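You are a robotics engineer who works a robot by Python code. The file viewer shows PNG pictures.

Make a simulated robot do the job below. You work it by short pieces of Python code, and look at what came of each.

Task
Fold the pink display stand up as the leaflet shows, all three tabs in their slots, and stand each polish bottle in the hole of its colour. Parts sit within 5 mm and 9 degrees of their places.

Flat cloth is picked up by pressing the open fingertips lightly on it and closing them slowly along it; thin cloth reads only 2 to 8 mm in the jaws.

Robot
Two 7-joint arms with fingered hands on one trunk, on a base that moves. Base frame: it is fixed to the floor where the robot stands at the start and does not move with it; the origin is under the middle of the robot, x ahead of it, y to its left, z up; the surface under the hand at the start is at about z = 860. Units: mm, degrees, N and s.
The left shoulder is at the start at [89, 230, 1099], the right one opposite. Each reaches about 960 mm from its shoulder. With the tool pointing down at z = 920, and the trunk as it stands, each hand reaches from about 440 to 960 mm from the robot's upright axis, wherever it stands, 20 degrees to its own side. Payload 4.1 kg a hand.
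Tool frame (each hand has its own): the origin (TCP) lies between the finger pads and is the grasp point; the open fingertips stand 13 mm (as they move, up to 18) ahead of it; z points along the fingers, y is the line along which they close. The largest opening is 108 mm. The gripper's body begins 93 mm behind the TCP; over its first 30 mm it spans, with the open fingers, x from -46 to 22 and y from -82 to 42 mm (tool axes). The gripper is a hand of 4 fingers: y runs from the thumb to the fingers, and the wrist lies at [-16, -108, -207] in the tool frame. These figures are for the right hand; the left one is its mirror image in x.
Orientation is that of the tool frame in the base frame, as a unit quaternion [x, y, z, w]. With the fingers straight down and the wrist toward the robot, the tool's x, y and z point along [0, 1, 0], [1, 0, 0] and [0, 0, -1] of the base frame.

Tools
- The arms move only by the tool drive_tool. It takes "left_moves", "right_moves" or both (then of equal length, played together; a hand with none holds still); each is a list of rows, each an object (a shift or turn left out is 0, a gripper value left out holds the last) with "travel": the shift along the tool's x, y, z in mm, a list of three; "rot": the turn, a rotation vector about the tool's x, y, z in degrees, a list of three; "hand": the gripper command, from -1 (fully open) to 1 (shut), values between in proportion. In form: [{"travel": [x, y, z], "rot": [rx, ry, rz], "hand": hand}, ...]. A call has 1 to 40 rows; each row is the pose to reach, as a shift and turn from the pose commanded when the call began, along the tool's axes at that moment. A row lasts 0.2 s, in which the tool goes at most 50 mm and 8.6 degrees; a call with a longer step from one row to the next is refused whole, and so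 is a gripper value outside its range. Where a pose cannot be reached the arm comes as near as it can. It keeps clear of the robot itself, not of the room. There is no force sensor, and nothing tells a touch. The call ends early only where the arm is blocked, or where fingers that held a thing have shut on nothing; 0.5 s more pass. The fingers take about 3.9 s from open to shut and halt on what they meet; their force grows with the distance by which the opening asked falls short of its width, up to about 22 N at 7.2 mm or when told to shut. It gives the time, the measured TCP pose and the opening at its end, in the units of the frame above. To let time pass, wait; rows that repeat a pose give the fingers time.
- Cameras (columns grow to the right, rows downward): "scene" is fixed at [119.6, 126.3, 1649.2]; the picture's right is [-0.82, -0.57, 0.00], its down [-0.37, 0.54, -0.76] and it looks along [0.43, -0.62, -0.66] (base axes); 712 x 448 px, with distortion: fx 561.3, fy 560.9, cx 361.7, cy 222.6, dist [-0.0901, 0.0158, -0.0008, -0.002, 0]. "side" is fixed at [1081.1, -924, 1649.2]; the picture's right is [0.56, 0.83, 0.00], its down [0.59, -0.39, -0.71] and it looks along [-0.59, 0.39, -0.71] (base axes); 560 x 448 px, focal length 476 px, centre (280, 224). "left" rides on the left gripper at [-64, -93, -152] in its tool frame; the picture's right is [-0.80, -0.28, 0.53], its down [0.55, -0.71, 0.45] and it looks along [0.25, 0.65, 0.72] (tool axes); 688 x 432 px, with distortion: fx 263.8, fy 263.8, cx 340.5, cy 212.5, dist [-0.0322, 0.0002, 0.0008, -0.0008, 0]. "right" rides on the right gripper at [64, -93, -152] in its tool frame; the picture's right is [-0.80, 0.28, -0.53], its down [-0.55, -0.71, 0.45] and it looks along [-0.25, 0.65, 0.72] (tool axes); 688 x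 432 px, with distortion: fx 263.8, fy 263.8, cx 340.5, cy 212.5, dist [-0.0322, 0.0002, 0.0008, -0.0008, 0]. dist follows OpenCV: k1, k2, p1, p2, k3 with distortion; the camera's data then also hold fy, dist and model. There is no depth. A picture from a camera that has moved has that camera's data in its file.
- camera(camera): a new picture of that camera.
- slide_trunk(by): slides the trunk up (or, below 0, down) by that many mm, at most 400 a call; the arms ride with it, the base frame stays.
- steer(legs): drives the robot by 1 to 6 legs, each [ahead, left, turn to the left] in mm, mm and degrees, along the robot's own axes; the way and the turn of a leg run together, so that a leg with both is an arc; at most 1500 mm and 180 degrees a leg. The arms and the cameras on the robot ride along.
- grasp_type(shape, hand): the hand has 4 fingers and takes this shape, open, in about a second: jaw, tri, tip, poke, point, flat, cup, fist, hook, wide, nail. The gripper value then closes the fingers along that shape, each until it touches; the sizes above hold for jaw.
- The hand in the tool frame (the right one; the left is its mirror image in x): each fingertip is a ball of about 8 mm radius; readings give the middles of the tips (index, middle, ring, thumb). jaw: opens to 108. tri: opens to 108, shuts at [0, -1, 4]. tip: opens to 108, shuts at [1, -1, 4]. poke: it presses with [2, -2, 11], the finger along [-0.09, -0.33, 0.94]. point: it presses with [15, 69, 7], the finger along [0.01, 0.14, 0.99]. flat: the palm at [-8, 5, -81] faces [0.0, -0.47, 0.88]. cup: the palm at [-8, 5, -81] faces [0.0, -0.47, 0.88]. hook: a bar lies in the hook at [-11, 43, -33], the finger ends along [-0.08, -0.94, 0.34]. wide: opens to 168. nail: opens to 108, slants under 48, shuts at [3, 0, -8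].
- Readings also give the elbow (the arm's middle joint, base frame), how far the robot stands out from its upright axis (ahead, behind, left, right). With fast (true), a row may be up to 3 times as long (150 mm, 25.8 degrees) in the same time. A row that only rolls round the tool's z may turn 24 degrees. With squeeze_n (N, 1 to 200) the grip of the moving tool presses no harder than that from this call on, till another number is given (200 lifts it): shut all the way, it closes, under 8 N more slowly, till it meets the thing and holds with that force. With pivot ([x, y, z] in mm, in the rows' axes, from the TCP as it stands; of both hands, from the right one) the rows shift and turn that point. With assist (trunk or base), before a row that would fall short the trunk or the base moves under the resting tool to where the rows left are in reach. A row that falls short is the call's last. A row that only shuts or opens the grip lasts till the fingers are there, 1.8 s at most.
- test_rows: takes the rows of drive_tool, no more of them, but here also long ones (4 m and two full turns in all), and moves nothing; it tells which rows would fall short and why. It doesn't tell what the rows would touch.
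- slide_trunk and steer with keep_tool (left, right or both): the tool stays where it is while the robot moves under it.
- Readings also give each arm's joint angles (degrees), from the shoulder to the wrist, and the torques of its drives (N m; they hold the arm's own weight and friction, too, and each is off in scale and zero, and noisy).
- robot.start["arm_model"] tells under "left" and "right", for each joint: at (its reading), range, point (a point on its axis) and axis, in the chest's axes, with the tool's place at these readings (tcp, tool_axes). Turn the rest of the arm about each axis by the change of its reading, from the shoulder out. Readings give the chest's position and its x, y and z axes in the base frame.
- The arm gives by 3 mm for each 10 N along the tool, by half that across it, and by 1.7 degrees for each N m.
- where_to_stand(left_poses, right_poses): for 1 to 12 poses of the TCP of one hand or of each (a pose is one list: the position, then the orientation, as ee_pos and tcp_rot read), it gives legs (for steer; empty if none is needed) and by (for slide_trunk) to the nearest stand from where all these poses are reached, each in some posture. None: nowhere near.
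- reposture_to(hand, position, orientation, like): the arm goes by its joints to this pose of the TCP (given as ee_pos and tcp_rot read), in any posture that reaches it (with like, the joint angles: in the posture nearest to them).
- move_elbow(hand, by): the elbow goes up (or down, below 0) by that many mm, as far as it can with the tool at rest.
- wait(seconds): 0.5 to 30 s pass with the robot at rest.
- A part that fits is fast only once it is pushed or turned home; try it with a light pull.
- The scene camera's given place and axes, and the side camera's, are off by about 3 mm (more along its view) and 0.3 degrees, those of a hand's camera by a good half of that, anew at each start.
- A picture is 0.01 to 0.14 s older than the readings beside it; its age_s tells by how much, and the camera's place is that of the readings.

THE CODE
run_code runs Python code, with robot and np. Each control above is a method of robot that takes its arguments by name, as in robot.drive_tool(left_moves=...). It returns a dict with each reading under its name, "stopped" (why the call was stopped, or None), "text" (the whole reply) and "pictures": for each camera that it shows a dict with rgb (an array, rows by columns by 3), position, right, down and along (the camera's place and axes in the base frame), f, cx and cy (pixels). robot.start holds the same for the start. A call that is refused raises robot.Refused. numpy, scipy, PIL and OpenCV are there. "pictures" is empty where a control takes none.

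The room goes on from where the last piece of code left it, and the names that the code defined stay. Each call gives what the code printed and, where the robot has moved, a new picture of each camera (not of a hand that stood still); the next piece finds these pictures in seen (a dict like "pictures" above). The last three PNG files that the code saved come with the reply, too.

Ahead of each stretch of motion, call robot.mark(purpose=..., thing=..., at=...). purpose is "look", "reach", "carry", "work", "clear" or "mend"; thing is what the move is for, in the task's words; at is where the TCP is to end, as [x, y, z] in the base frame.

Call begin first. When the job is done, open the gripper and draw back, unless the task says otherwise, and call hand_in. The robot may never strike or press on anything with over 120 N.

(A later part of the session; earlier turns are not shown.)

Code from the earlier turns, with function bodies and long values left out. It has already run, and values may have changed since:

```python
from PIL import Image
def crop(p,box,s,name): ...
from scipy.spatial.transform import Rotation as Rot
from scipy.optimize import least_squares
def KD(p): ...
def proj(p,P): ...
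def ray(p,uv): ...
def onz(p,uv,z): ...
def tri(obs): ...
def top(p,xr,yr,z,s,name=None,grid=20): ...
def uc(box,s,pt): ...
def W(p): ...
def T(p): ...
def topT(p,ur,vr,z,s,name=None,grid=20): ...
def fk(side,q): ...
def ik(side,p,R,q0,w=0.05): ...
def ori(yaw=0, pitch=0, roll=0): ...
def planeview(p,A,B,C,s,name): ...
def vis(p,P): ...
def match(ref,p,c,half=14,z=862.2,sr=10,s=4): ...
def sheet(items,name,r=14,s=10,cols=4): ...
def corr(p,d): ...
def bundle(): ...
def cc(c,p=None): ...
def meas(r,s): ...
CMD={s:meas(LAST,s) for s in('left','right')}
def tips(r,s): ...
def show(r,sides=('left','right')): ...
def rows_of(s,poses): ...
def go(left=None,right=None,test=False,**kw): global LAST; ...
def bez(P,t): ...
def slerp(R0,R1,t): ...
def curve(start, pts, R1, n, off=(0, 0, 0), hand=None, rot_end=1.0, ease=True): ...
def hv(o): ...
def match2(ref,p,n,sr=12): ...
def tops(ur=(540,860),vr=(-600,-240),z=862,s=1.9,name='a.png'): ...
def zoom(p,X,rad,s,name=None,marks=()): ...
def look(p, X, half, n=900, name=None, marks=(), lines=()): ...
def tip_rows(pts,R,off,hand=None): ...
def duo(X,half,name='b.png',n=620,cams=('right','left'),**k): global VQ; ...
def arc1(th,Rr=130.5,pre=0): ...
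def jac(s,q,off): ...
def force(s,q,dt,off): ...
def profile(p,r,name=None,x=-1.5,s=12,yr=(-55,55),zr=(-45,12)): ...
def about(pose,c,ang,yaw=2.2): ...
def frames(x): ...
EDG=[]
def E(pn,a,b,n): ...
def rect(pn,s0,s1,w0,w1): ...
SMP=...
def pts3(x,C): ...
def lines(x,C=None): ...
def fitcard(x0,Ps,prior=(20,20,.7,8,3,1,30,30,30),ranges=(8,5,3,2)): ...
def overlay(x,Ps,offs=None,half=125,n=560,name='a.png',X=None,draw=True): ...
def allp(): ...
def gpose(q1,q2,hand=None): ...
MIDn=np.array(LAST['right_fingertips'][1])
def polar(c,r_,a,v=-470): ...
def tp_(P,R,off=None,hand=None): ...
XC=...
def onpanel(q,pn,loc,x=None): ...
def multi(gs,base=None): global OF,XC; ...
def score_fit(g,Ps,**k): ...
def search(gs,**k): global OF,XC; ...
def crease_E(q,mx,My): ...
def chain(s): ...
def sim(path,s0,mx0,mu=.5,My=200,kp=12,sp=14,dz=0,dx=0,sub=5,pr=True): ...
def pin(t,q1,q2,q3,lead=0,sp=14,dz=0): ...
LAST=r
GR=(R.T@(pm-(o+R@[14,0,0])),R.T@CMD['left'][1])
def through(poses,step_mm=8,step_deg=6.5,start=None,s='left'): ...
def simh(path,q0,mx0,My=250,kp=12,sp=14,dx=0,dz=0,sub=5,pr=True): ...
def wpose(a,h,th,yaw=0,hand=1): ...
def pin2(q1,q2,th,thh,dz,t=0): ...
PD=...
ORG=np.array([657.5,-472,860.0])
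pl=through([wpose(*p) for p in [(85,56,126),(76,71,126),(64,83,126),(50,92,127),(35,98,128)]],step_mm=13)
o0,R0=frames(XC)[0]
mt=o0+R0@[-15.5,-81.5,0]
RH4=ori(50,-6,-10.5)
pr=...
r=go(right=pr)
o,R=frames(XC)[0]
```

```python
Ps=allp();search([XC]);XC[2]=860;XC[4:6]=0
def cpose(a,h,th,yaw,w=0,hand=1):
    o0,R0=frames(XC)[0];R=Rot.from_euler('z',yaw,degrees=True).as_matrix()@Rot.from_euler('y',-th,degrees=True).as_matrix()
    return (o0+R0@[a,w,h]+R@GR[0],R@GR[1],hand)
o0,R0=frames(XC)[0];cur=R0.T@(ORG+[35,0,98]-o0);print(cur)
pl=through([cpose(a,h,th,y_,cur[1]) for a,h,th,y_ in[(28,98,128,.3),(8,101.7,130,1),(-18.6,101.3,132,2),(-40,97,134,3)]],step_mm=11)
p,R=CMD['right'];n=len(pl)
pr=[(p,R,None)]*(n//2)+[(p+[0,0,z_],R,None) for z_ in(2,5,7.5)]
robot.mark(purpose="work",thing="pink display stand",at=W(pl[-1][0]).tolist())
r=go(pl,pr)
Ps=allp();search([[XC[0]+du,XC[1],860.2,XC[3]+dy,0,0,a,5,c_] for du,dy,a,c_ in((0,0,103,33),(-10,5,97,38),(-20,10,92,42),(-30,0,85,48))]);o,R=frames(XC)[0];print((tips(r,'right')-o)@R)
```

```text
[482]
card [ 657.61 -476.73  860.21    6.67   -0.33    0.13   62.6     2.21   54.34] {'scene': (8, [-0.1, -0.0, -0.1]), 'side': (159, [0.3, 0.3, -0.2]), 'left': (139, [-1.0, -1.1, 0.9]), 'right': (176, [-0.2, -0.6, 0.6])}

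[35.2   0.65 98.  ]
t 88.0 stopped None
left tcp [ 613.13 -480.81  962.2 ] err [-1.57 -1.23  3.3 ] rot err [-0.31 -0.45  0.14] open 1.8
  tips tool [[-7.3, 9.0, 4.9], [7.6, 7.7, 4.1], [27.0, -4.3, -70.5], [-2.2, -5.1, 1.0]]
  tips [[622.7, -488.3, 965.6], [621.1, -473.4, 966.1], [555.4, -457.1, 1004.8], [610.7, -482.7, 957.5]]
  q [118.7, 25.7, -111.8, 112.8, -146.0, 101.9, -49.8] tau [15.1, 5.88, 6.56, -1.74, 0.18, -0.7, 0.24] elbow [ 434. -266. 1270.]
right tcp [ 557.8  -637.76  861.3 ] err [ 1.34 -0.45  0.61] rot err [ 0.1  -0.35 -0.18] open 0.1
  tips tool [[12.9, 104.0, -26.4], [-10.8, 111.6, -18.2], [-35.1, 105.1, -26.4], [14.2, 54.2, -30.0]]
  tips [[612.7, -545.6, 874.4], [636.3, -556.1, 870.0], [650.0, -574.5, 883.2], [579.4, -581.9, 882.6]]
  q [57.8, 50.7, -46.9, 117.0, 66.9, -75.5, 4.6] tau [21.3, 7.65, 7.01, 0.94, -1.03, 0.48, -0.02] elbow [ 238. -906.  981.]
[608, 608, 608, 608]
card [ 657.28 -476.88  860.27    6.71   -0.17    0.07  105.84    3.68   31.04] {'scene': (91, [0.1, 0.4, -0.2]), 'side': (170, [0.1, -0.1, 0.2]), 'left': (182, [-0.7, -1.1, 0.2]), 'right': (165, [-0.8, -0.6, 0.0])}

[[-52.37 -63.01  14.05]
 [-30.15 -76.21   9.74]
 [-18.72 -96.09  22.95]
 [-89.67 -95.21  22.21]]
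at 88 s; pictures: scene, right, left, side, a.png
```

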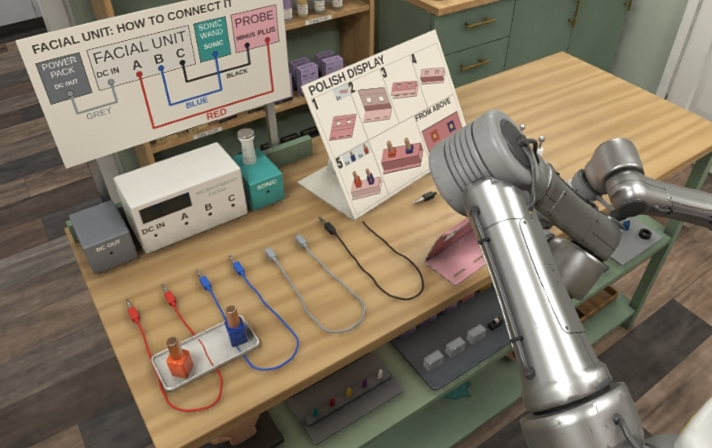

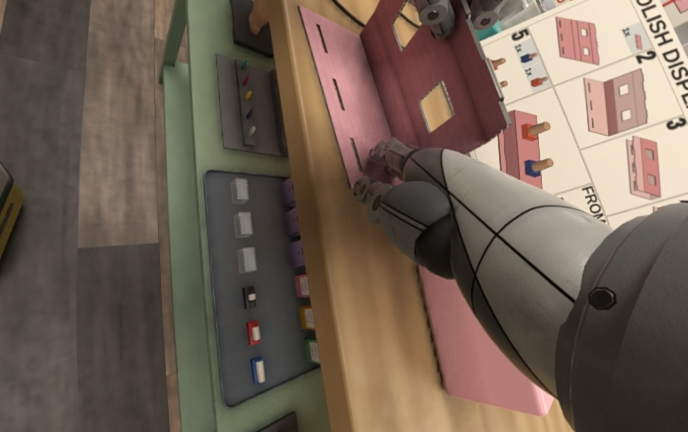

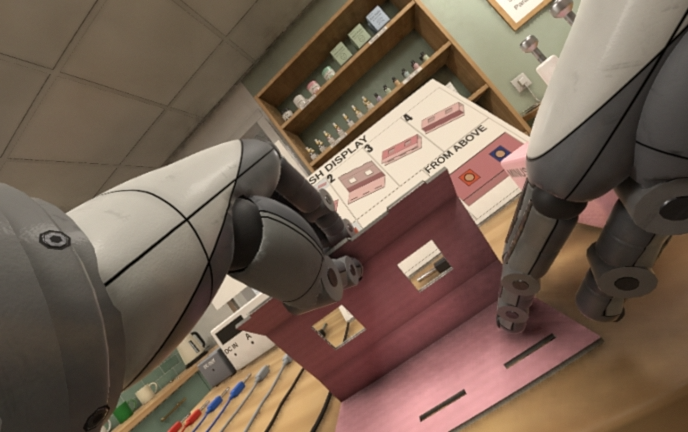

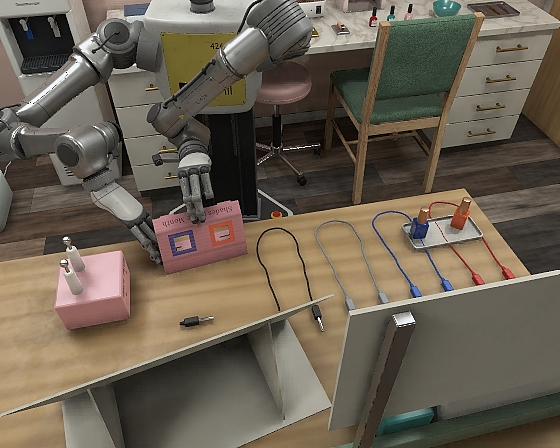

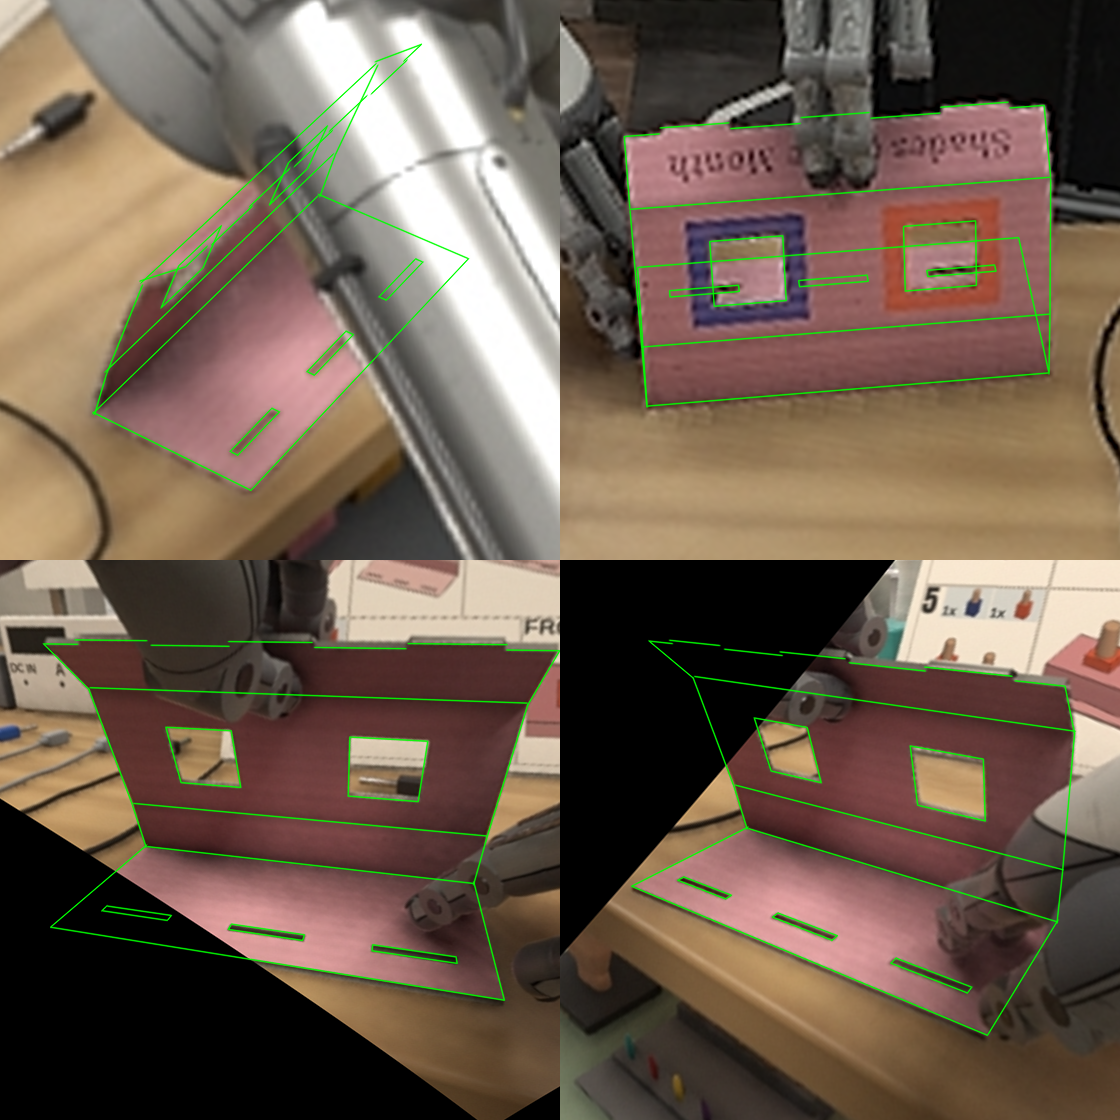

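```python
XC[2]=860;XC[4:6]=0
o0,R0=frames(XC)[0];mt=o0+R0@[-15.5,-81,11.5];print(mt)
RH4=ori(56.5,-6,-9)
pr=curve(CMD['right'],[mt+[-4,0,3],mt],RH4,5,off=MIDn)
robot.mark(purpose="reach",thing="pink display stand",at=W(pr[-1][0]).tolist())
r=go(right=pr)
Ps=allp();search([XC]);o,R=frames(XC)[0];print((tips(r,'right')-o)@R)
def foff(o): return np.array([0,7.7+o/2,4.5])
F0=CMD['left'][0]+CMD['left'][1]@np.array([0,8.3,4.5]);R_a=CMD['left'][1];R_b=ori(2,22)
n=14;pl=[]
for i in range(1,n+1):
    o_=min(58,4.5*i);x=i/n;R=slerp(R_a,R_b,3*x*x-2*x**3)
    pl.append((F0+R0@[-6*x,0,2.5*min(1,3*x)-3*x]-R@foff(o_),R,hv(o_)))
robot.mark(purpose="work",thing="pink display stand",at=W(pl[-1][0]).tolist())
r=go(pl)
Ps=allp();search([[XC[0]+du,XC[1],860.2,XC[3]+dy,0,0,a,6,c_] for du,dy,a,c_ in((0,0,112,55),(0,0,100,55),(-10,5,100,55),(0,0,62,45))]);o,R=frames(XC)[0];print((tips(r,'right')-o)@R);o,R=frames(XC)[3];print((tips(r,'left')-o)@R)
```

```text
[ 651.35 -559.13  871.5 ]
t 89.5 stopped None
right tcp [ 578.45 -651.37  862.2 ] err [-1.67  0.63  1.31] rot err [ 0.02 -0.15 -0.07] open 0.1
  tips tool [[12.9, 104.0, -26.4], [-11.0, 115.3, -21.1], [-35.1, 105.1, -26.4], [14.2, 54.2, -30.0]]
  tips [[622.9, -553.8, 875.4], [649.4, -558.0, 872.8], [663.5, -578.4, 882.9], [594.2, -593.7, 883.9]]
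  q [59.6, 50.2, -46.0, 109.3, 75.0, -74.1, -8.0] tau [22.89, 8.93, 7.62, 1.51, -0.86, 0.66, -0.04] elbow [ 242. -904.  989.]
[612]
card [ 657.76 -477.39  860.1     6.73   -0.2     0.05  106.16    3.1    31.11] {'scene': (91, [0.2, 0.4, -0.1]), 'side': (169, [0.1, 0.0, 0.2]), 'left': (178, [-1.1, -1.2, 0.2]), 'right': (174, [-0.8, -1.5, -0.3])}

[[ -43.59  -71.76   15.21]
 [ -17.77  -79.11   12.7 ]
 [  -6.26 -100.98   22.81]
 [ -76.85 -108.07   23.57]]
t 92.8 stopped None
left tcp [ 581.96 -481.1   952.4 ] err [0.17 0.62 0.03] rot err [-0.09 -0.01 -0.17] open 60.8
  tips tool [[-8.9, 39.7, 4.2], [8.7, 38.8, 4.2], [26.2, -7.8, -60.1], [3.9, -37.0, 4.2]]
  tips [[620.6, -488.8, 963.4], [619.2, -471.2, 963.0], [551.4, -455.8, 1005.2], [549.1, -478.3, 934.6]]
  q [120.3, 35.8, -104.1, 108.2, -120.9, 81.1, -61.6] tau [18.96, 7.01, 8.63, -2.78, -0.3, 0.41, 0.24] elbow [ 428. -202. 1299.]
[530, 511, 508, 390]
card [ 647.94 -476.5   859.84   11.84   -0.4    -0.03  104.35    5.2    42.63] {'scene': (42, [0.0, 0.4, -0.2]), 'side': (167, [-0.1, 0.2, 0.2]), 'left': (155, [1.1, -1.7, -0.5]), 'right': (166, [-0.5, -1.9, 0.5])}

[[ -39.43  -72.77   12.56]
 [ -14.36  -82.39   10.12]
 [  -4.88 -105.21   20.23]
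 [ -75.83 -105.99   20.73]]
[[  5.01  -6.44  -9.4 ]
 [  2.87  11.04 -10.14]
 [ 78.5   40.01 -17.39]
 [ 51.17  18.5   47.99]]
at 93 s; pictures: scene, right, left, side, a.png
```

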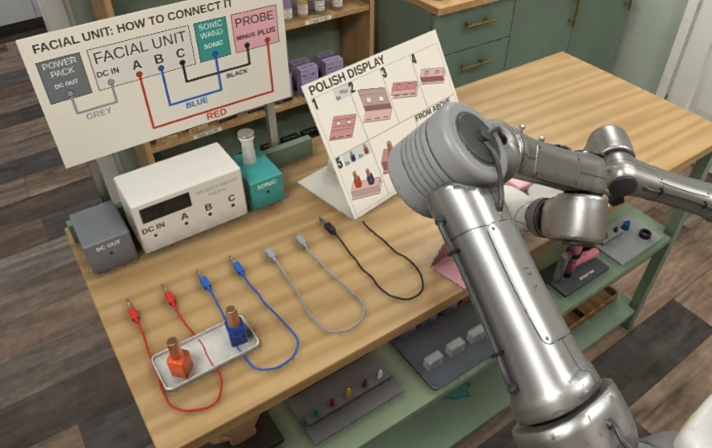

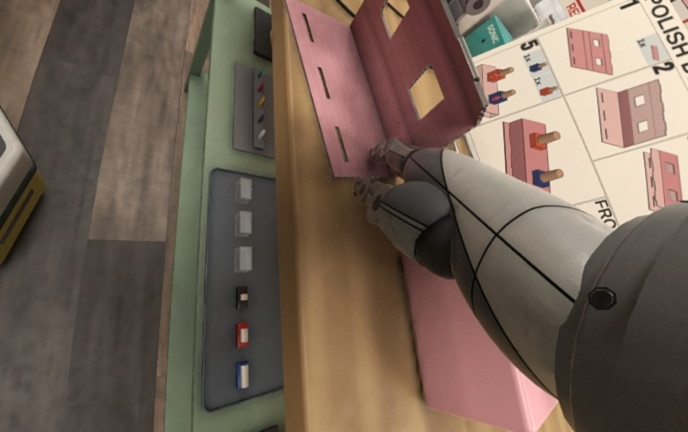

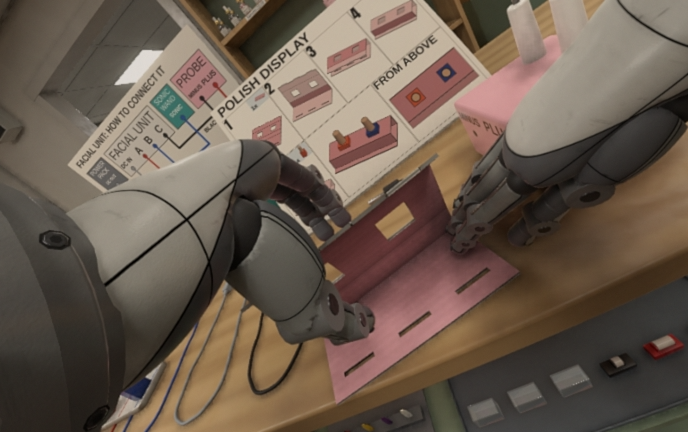

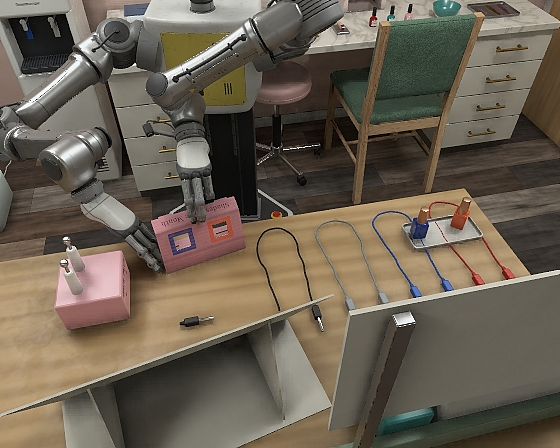

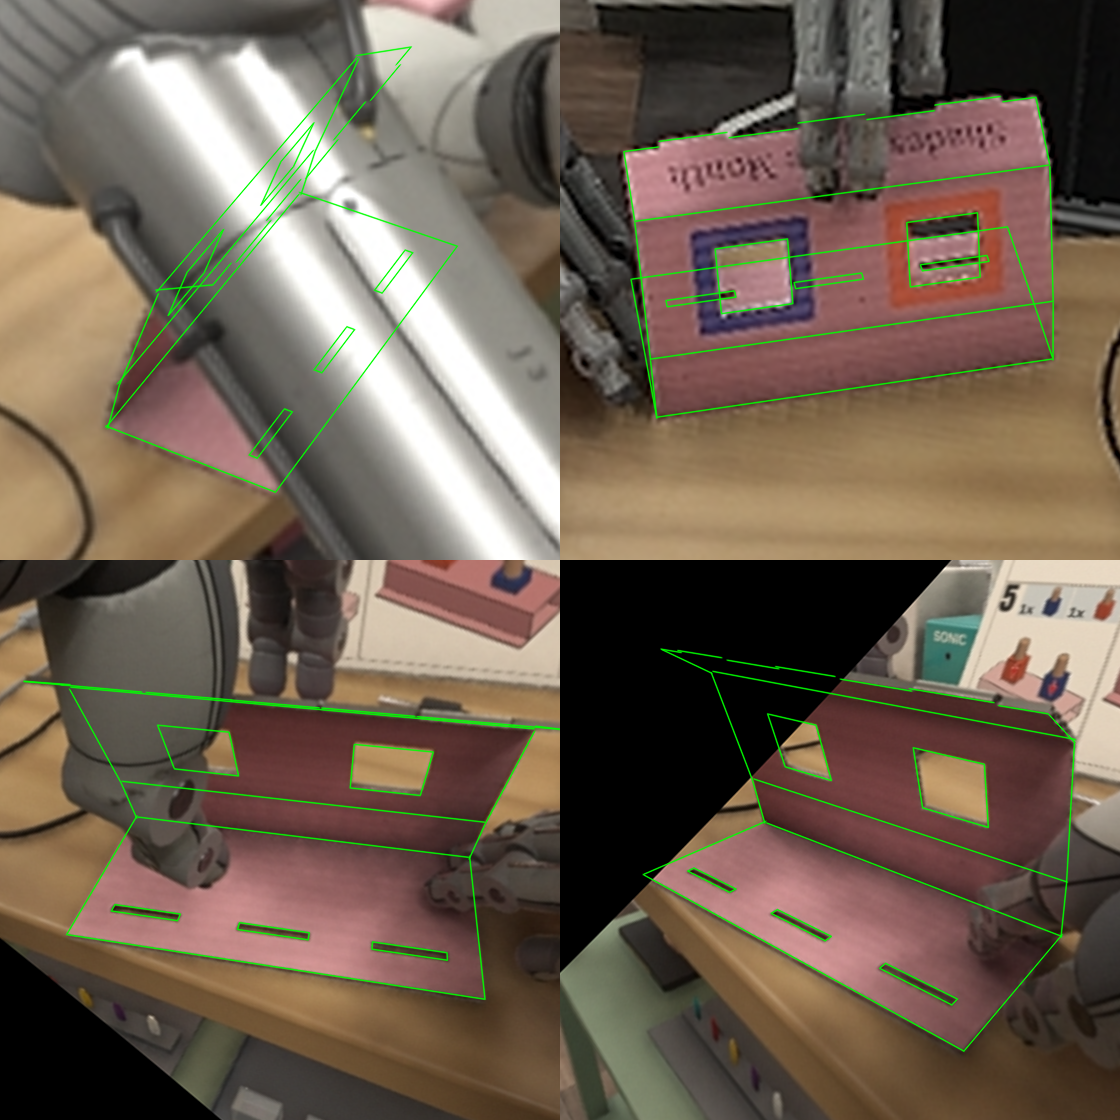

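```python
XC[2]=860;XC[4:6]=0
FO=np.array([0,39.2,4.2]);Rl=CMD['left'][1]
o,R=frames(XC)[3];cur=R.T@(CMD['left'][0]+Rl@FO-o);print(cur)
o0,R0=frames(XC)[0]
def ridge(q1,q2):
    th=q1+q2+45;s_=cur[0]-7*np.radians(th-XC[6:9].sum())
    if s_>0:return onpanel((q1,q2,45),3,(s_,cur[1],-9))
    return onpanel((q1,q2,45),3,(0,cur[1],0))+R0@[0,0,9]
pl=through([(ridge(a,b)-Rl@FO,Rl,hv(58)) for a,b in[(110,6),(116,8),(120,13),(121,22)]],step_mm=8)
robot.mark(purpose="work",thing="pink display stand",at=W(pl[-1][0]).tolist())
r=go(pl)
Ps=allp();search([[XC[0]+du,XC[1],860.2,XC[3]+dy,0,0,a,b,44] for du,dy,a,b in((0,0,121,22),(0,0,130,10),(5,0,130,10),(-5,3,125,15),(5,-4,125,15))]);o,R=frames(XC)[0];print((tips(r,'right')-o)@R,(tips(r,'left')-frames(XC)[3][0])@R)
```

```text
[ 3.56  1.99 -9.96]
t 94.8 stopped None
left tcp [ 543.28 -491.66  925.8 ] err [ 1.25 -1.61  1.  ] rot err [-0.15 -0.1  -0.19] open 59.0
  tips tool [[-9.3, 37.2, 3.4], [9.2, 37.0, 4.1], [26.2, -7.8, -60.1], [3.9, -37.0, 4.2]]
  tips [[579.3, -499.8, 936.7], [578.8, -481.3, 935.9], [512.6, -466.3, 978.5], [510.5, -488.8, 908.0]]
  q [119.4, 31.3, -103.6, 112.2, -121.5, 85.8, -54.3] tau [16.71, 6.82, 7.88, -2.26, 0.1, 0.41, 0.17] elbow [ 430. -230. 1293.]
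[455, 454, 454, 453, 430]
card [ 647.83 -467.91  865.31   17.27    3.98    0.15  115.93   31.03   31.65] {'scene': (47, [-0.1, 0.7, -0.6]), 'side': (174, [-0.1, -0.5, 0.2]), 'left': (128, [1.2, 0.5, 1.6]), 'right': (106, [0.3, -1.5, 0.7])}

[[ -48.19  -77.14   10.68]
 [ -23.98  -90.58    5.7 ]
 [ -16.37 -112.69   16.03]
 [ -86.82 -106.73   21.92]] [[ -0.47  -9.9   12.29]
 [  4.47   7.91  11.12]
 [-51.15  42.03  57.59]
 [-64.78  20.93 -12.08]]
at 95 s; pictures: scene, left, side, a.png
```

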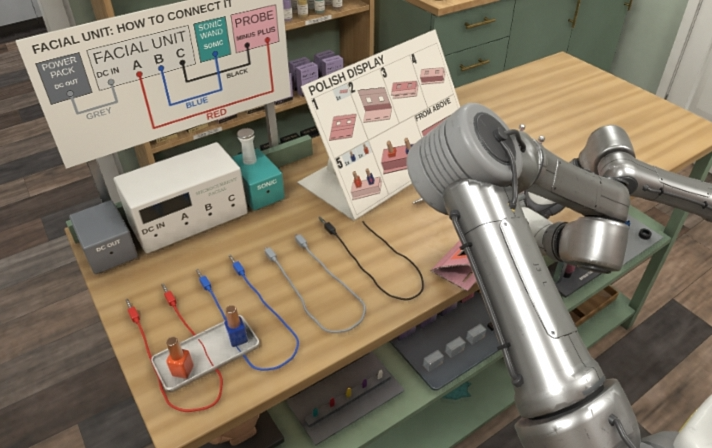

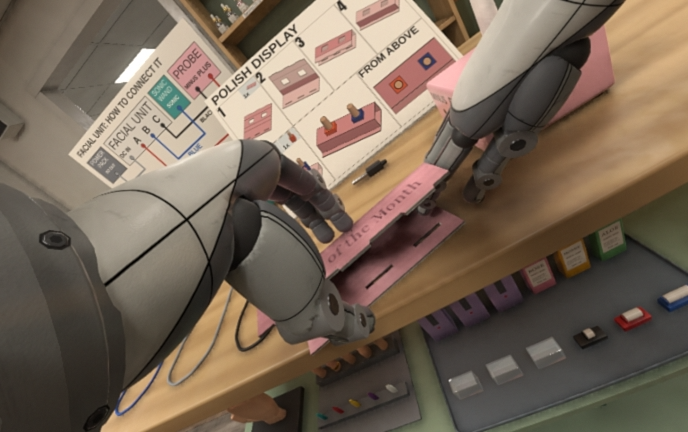

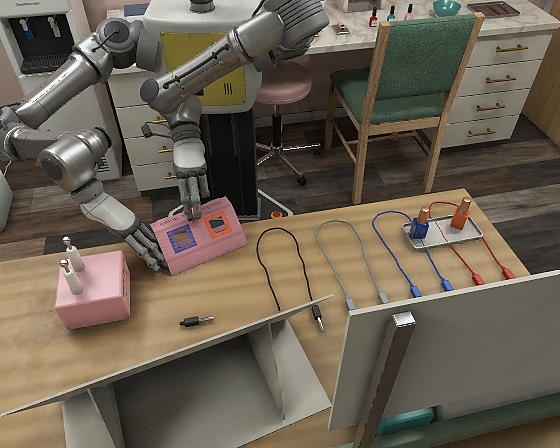

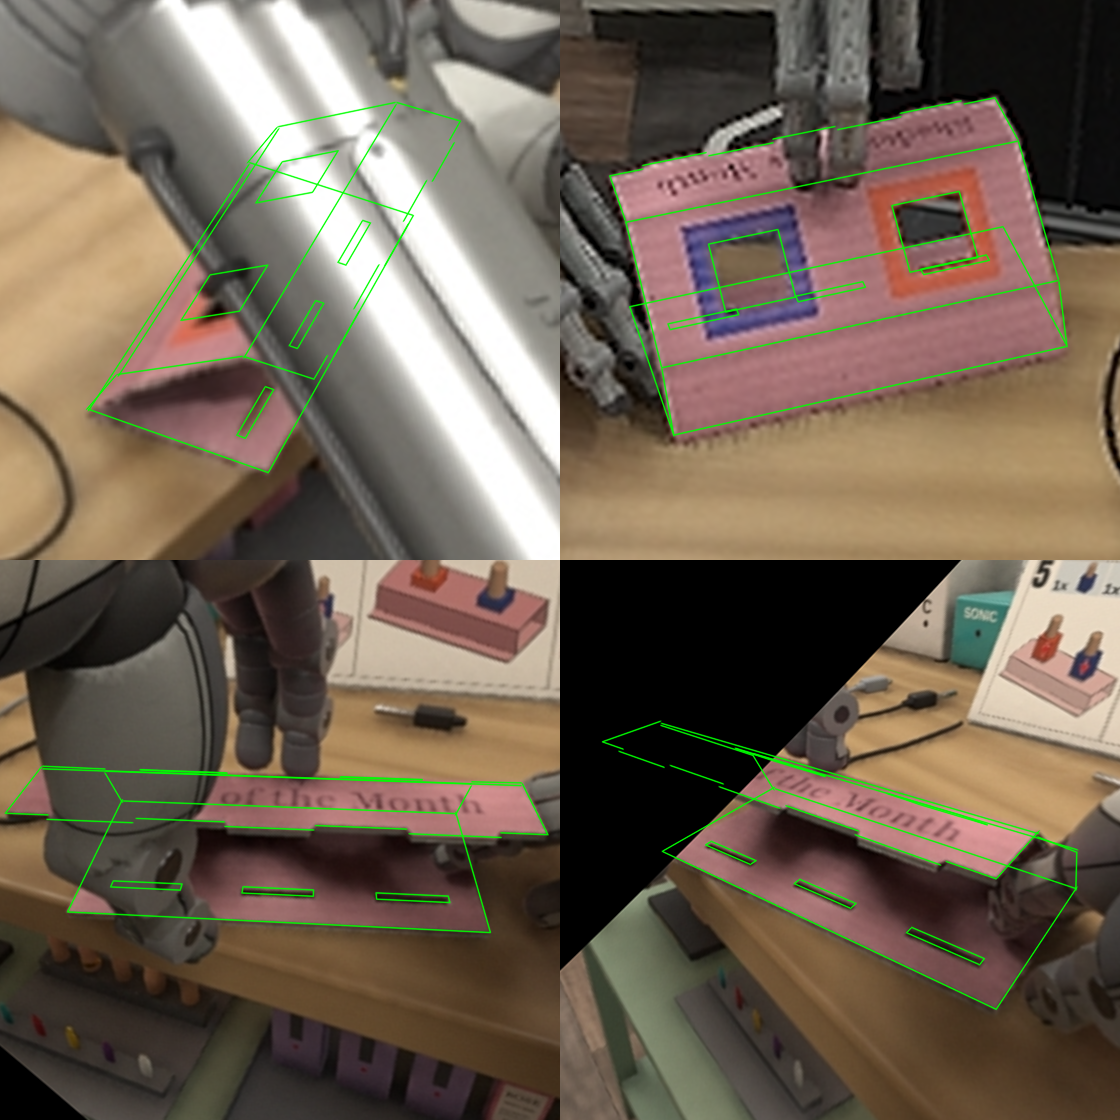

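```python
FLAT=(20,20,.5,8,.5,.5,30,30,30)
search([[u_,-467,860.2,17,0,0,a,b,40] for u_,a,b in((653,140,8),(650,130,18),(656,143,5),(651,135,12))],prior=FLAT);o,R=frames(XC)[0];print((tips(r,'right')-o)@R,(tips(r,'left')-frames(XC)[3][0])@R)
o,R=frames(XC)[0]
a=look(Ps['scene'],o+R@[-50,90,20],70,600);b=look(Ps['right'],o+R@[-50,-90,20],70,600);Image.fromarray(np.hstack([a['drawn'],b['drawn']])).save('b.png')
```

```text
[433, 433, 433, 432]
card [ 647.   -466.74  861.53   17.19    0.08    0.02  152.39    1.41   18.46] {'scene': (36, [0.1, -0.0, 0.0]), 'side': (173, [-0.4, 0.5, 0.6]), 'left': (94, [1.3, -0.8, 0.4]), 'right': (130, [0.7, -2.5, -1.0])}

[[ -48.21  -78.6    10.96]
 [ -23.71  -92.      7.6 ]
 [ -16.77 -114.12   18.38]
 [ -87.48 -108.28   19.47]] [[ 12.8  -11.56  31.52]
 [ 17.78   6.26  30.73]
 [-40.94  40.18  73.38]
 [-49.76  19.23   2.9 ]]
at 95 s; pictures: a.png, b.png
```

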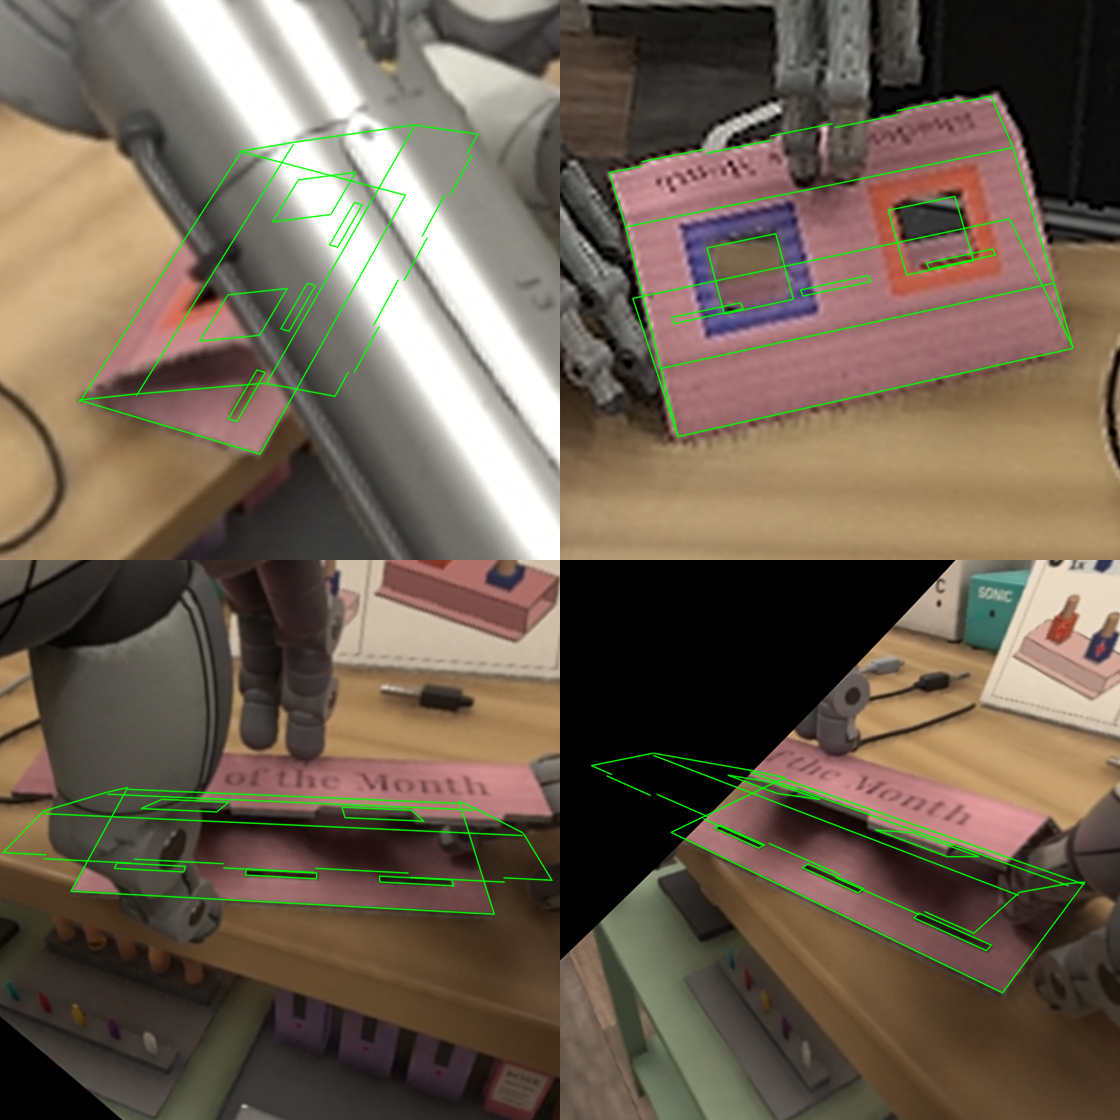

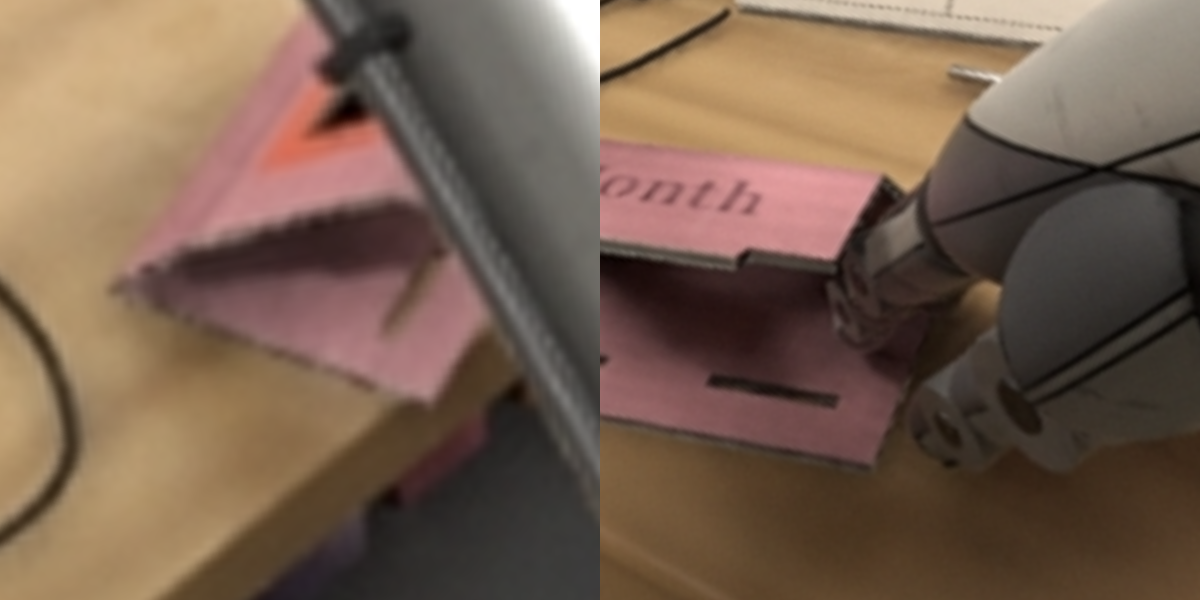

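```python
def manfit(obs,x0,prior=FLAT):
    xp=np.array(x0,float)
    def f(x):
        F=frames(x);res=[]
        for p,uv,pn,s_,w_ in obs:
            P=F[pn][0]+F[pn][1]@[s_,w_,0];C,d=ray(p,np.array(uv,float));e=W(P)-C;res+=list(e-d*(e@d))
        return np.r_[res,(x-xp)/prior]
    r_=least_squares(f,xp);print(r_.x,np.abs(r_.fun[:-9]).reshape(-1,3).max(1));return r_.x
xm=manfit([(a,(108,292),0,0,90),(a,(431,403),0,-84.5,90),(a,(392,199),3,0,90),(a,(160,260),2,0,90),(b,(273,465),0,-84.5,-90),(b,(285,178),3,0,-90),(b,(238,266),3,31,-90)],[650,-467,860.2,17,0,0,130,15,40])
SMP0=list(SMP)
EDG_F=[];n0=len(EDG)
for sg in(-1,1):rect(2,33.35-24.3,33.35+24.3,41.7*sg-24.3,41.7*sg+24.3)
EF=EDG[n0:];del EDG[n0:]
SF=[(pn,a_+(b_-a_)*t,(b_-a_)/np.linalg.norm(b_-a_),n) for pn,a_,b_,n in EF for t in np.linspace(0,1,12)[1:-1]]
SMP=[s for s in SMP0 if not(s[0]==2 and abs(s[1][1])<89)]+SF
SP=np.array([s[0] for s in SMP]);SX=np.array([[*s[1],0] for s in SMP]);ST=np.array([[*s[2],0] for s in SMP]);SN=np.array([[*s[3],0] for s in SMP])
EDG+=EF
XC,OF=fitcard(xm,Ps,prior=FLAT,ranges=(5,3,2));overlay(XC,Ps,OF)
o,R=frames(XC)[0];print((tips(r,'right')-o)@R,(tips(r,'left')-frames(XC)[3][0])@R)
```

```text
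[ 649.96 -465.94  859.63   18.17    0.39    0.03  126.02   19.22   37.17] [1.06 0.36 0.6  3.32 1.29 0.62 0.43]
card [ 648.03 -467.6   860.88   17.38    0.31    0.22  134.34    6.32   41.04] {'scene': (55, [-0.0, 0.2, -0.2]), 'side': (142, [-0.1, -0.0, 0.2]), 'left': (95, [0.5, 0.1, 1.1]), 'right': (98, [0.1, -1.1, -0.5])}
[[ -49.17  -77.26   12.08]
 [ -24.72  -90.75    8.68]
 [ -17.82 -112.86   19.5 ]
 [ -88.5  -106.77   20.86]] [[ -1.71  -9.89  11.89]
 [  3.33   7.9   11.03]
 [-55.1   42.18  53.79]
 [-64.27  21.01 -16.58]]
at 95 s; pictures: a.png
```

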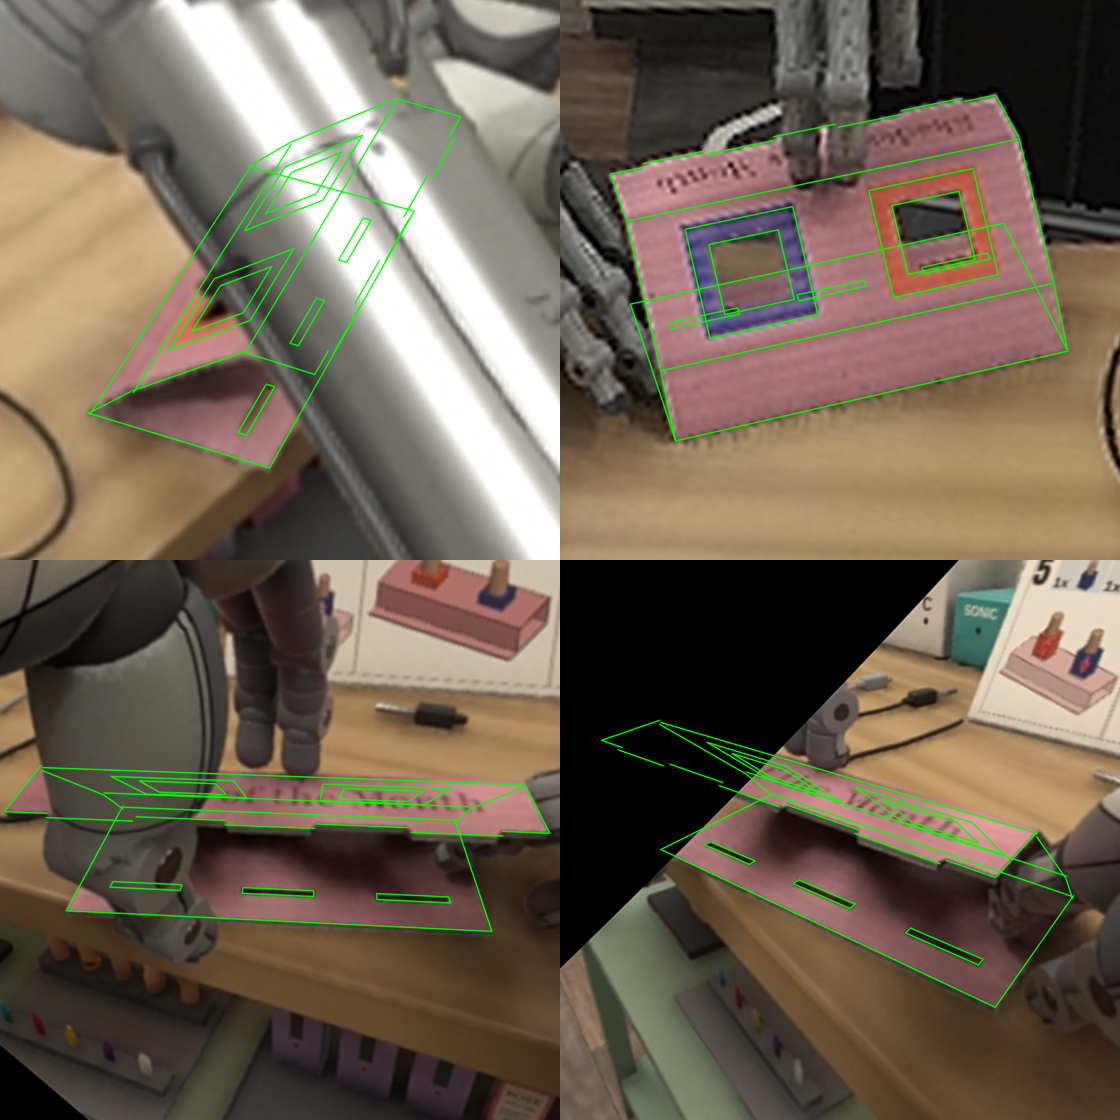

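```python
XC[2]=860;XC[4:6]=0
o0,R0=frames(XC)[0];mt=o0+R0@[-22.5,-77.5,0]+[1,-.5,0];print(mt)
RH5=ori(62,-3.5,-9)
pr=curve(CMD['right'],[mt+[0,0,10.5]],RH5,4,off=MIDn)+tip_rows([mt+[0,0,z_] for z_ in(7,4.3,2.8)],RH5,MIDn)
robot.mark(purpose="mend",thing="pink display stand",at=W(pr[-1][0]).tolist())
r=go(right=pr)
def report():
    o,R=frames(XC)[0];print('right',((tips(LAST,'right')-o)@R).round(1).tolist());print('left',((tips(LAST,'left')-o)@R).round(1).tolist());print('chain',chain([0,0,0,*XC[6:9]])[0].round(1).tolist())
Ps=allp();XC,OF=fitcard(XC,Ps,prior=FLAT,ranges=(8,5,3,2));overlay(XC,Ps,OF);report()
```

```text
[ 650.71 -548.79  860.  ]
t 97.1 stopped None
right tcp [ 589.06 -648.58  850.2 ] err [ 0.07 -1.04  3.09] rot err [ 0.69 -0.66 -0.16] open 0.1
  tips tool [[13.1, 104.8, -27.1], [-12.2, 115.4, -23.2], [-35.1, 105.1, -26.4], [14.2, 54.2, -30.0]]
  tips [[623.8, -547.1, 870.1], [651.3, -549.9, 869.8], [666.1, -569.1, 877.1], [598.6, -590.9, 875.1]]
  q [58.0, 49.1, -45.1, 106.5, 77.6, -70.5, -16.3] tau [20.1, 7.17, 5.61, 1.16, -0.53, -0.13, -0.2] elbow [ 242. -897.  978.]
card [ 640.43 -459.95  860.77   24.39    0.17    0.16  134.99    3.6    42.41] {'scene': (54, [-0.3, 0.3, -0.4]), 'side': (131, [0.0, -0.1, 0.1]), 'left': (98, [0.9, 0.3, 0.7]), 'right': (141, [0.6, -1.1, 1.0])}
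right [[-51.2, -72.5, 9.7], [-27.2, -86.4, 9.4], [-21.7, -110.0, 16.7], [-92.1, -101.9, 14.8]]
left [[-71.8, -11.7, 74.5], [-65.0, 6.5, 75.2], [-119.0, 47.5, 117.9], [-130.4, 27.8, 47.4]]
chain [[-84.5, 0.0], [0.0, 0.0], [-21.9, 21.9], [-71.8, 65.9], [-105.3, 65.3]]
at 97 s; pictures: scene, right, side, a.png
```

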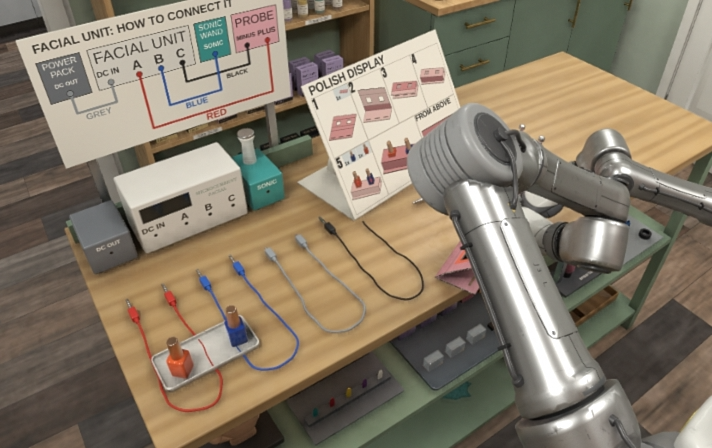

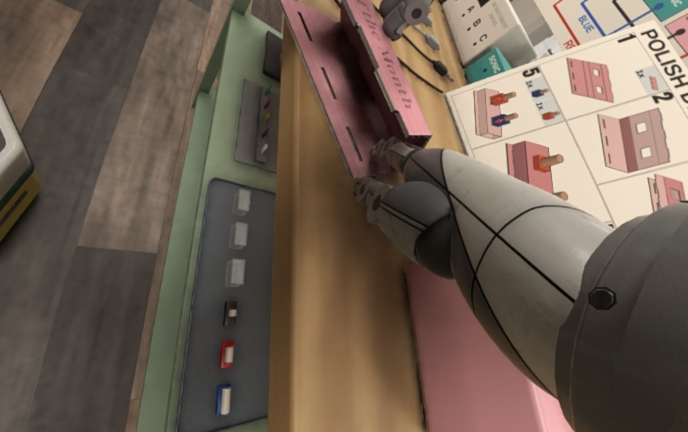

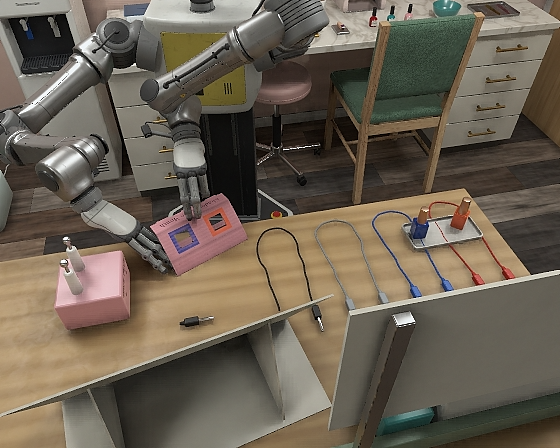

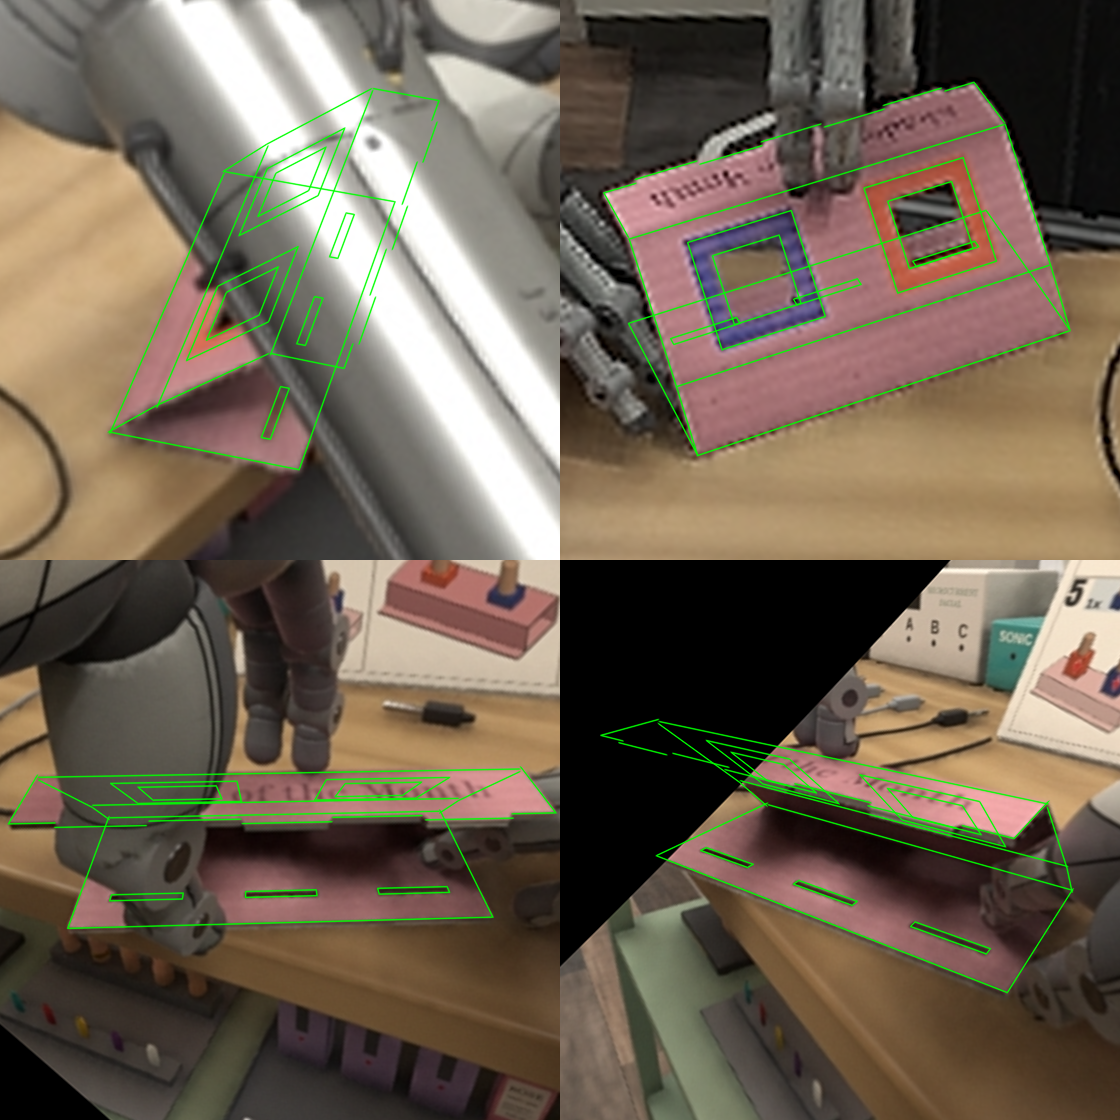

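```python
import inspect
Ps=allp()
from PIL import Image
for k in ['scene','side']:
    Image.fromarray(Ps[k]['rgb']).resize((Ps[k]['rgb'].shape[1]*2,Ps[k]['rgb'].shape[0]*2),Image.LANCZOS).save(f'{k}_now.png')
im=np.vstack([Ps['left']['rgb'],Ps['right']['rgb']])
Image.fromarray(im).resize((int(688*1.5),int(864*1.5)),Image.LANCZOS).save('hands_now.png')
print(XC)
```

```text
[ 640.43 -459.95  860.77   24.39    0.17    0.16  134.99    3.6    42.41]
at 97 s; pictures: scene_now.png, side_now.png, hands_now.png
```

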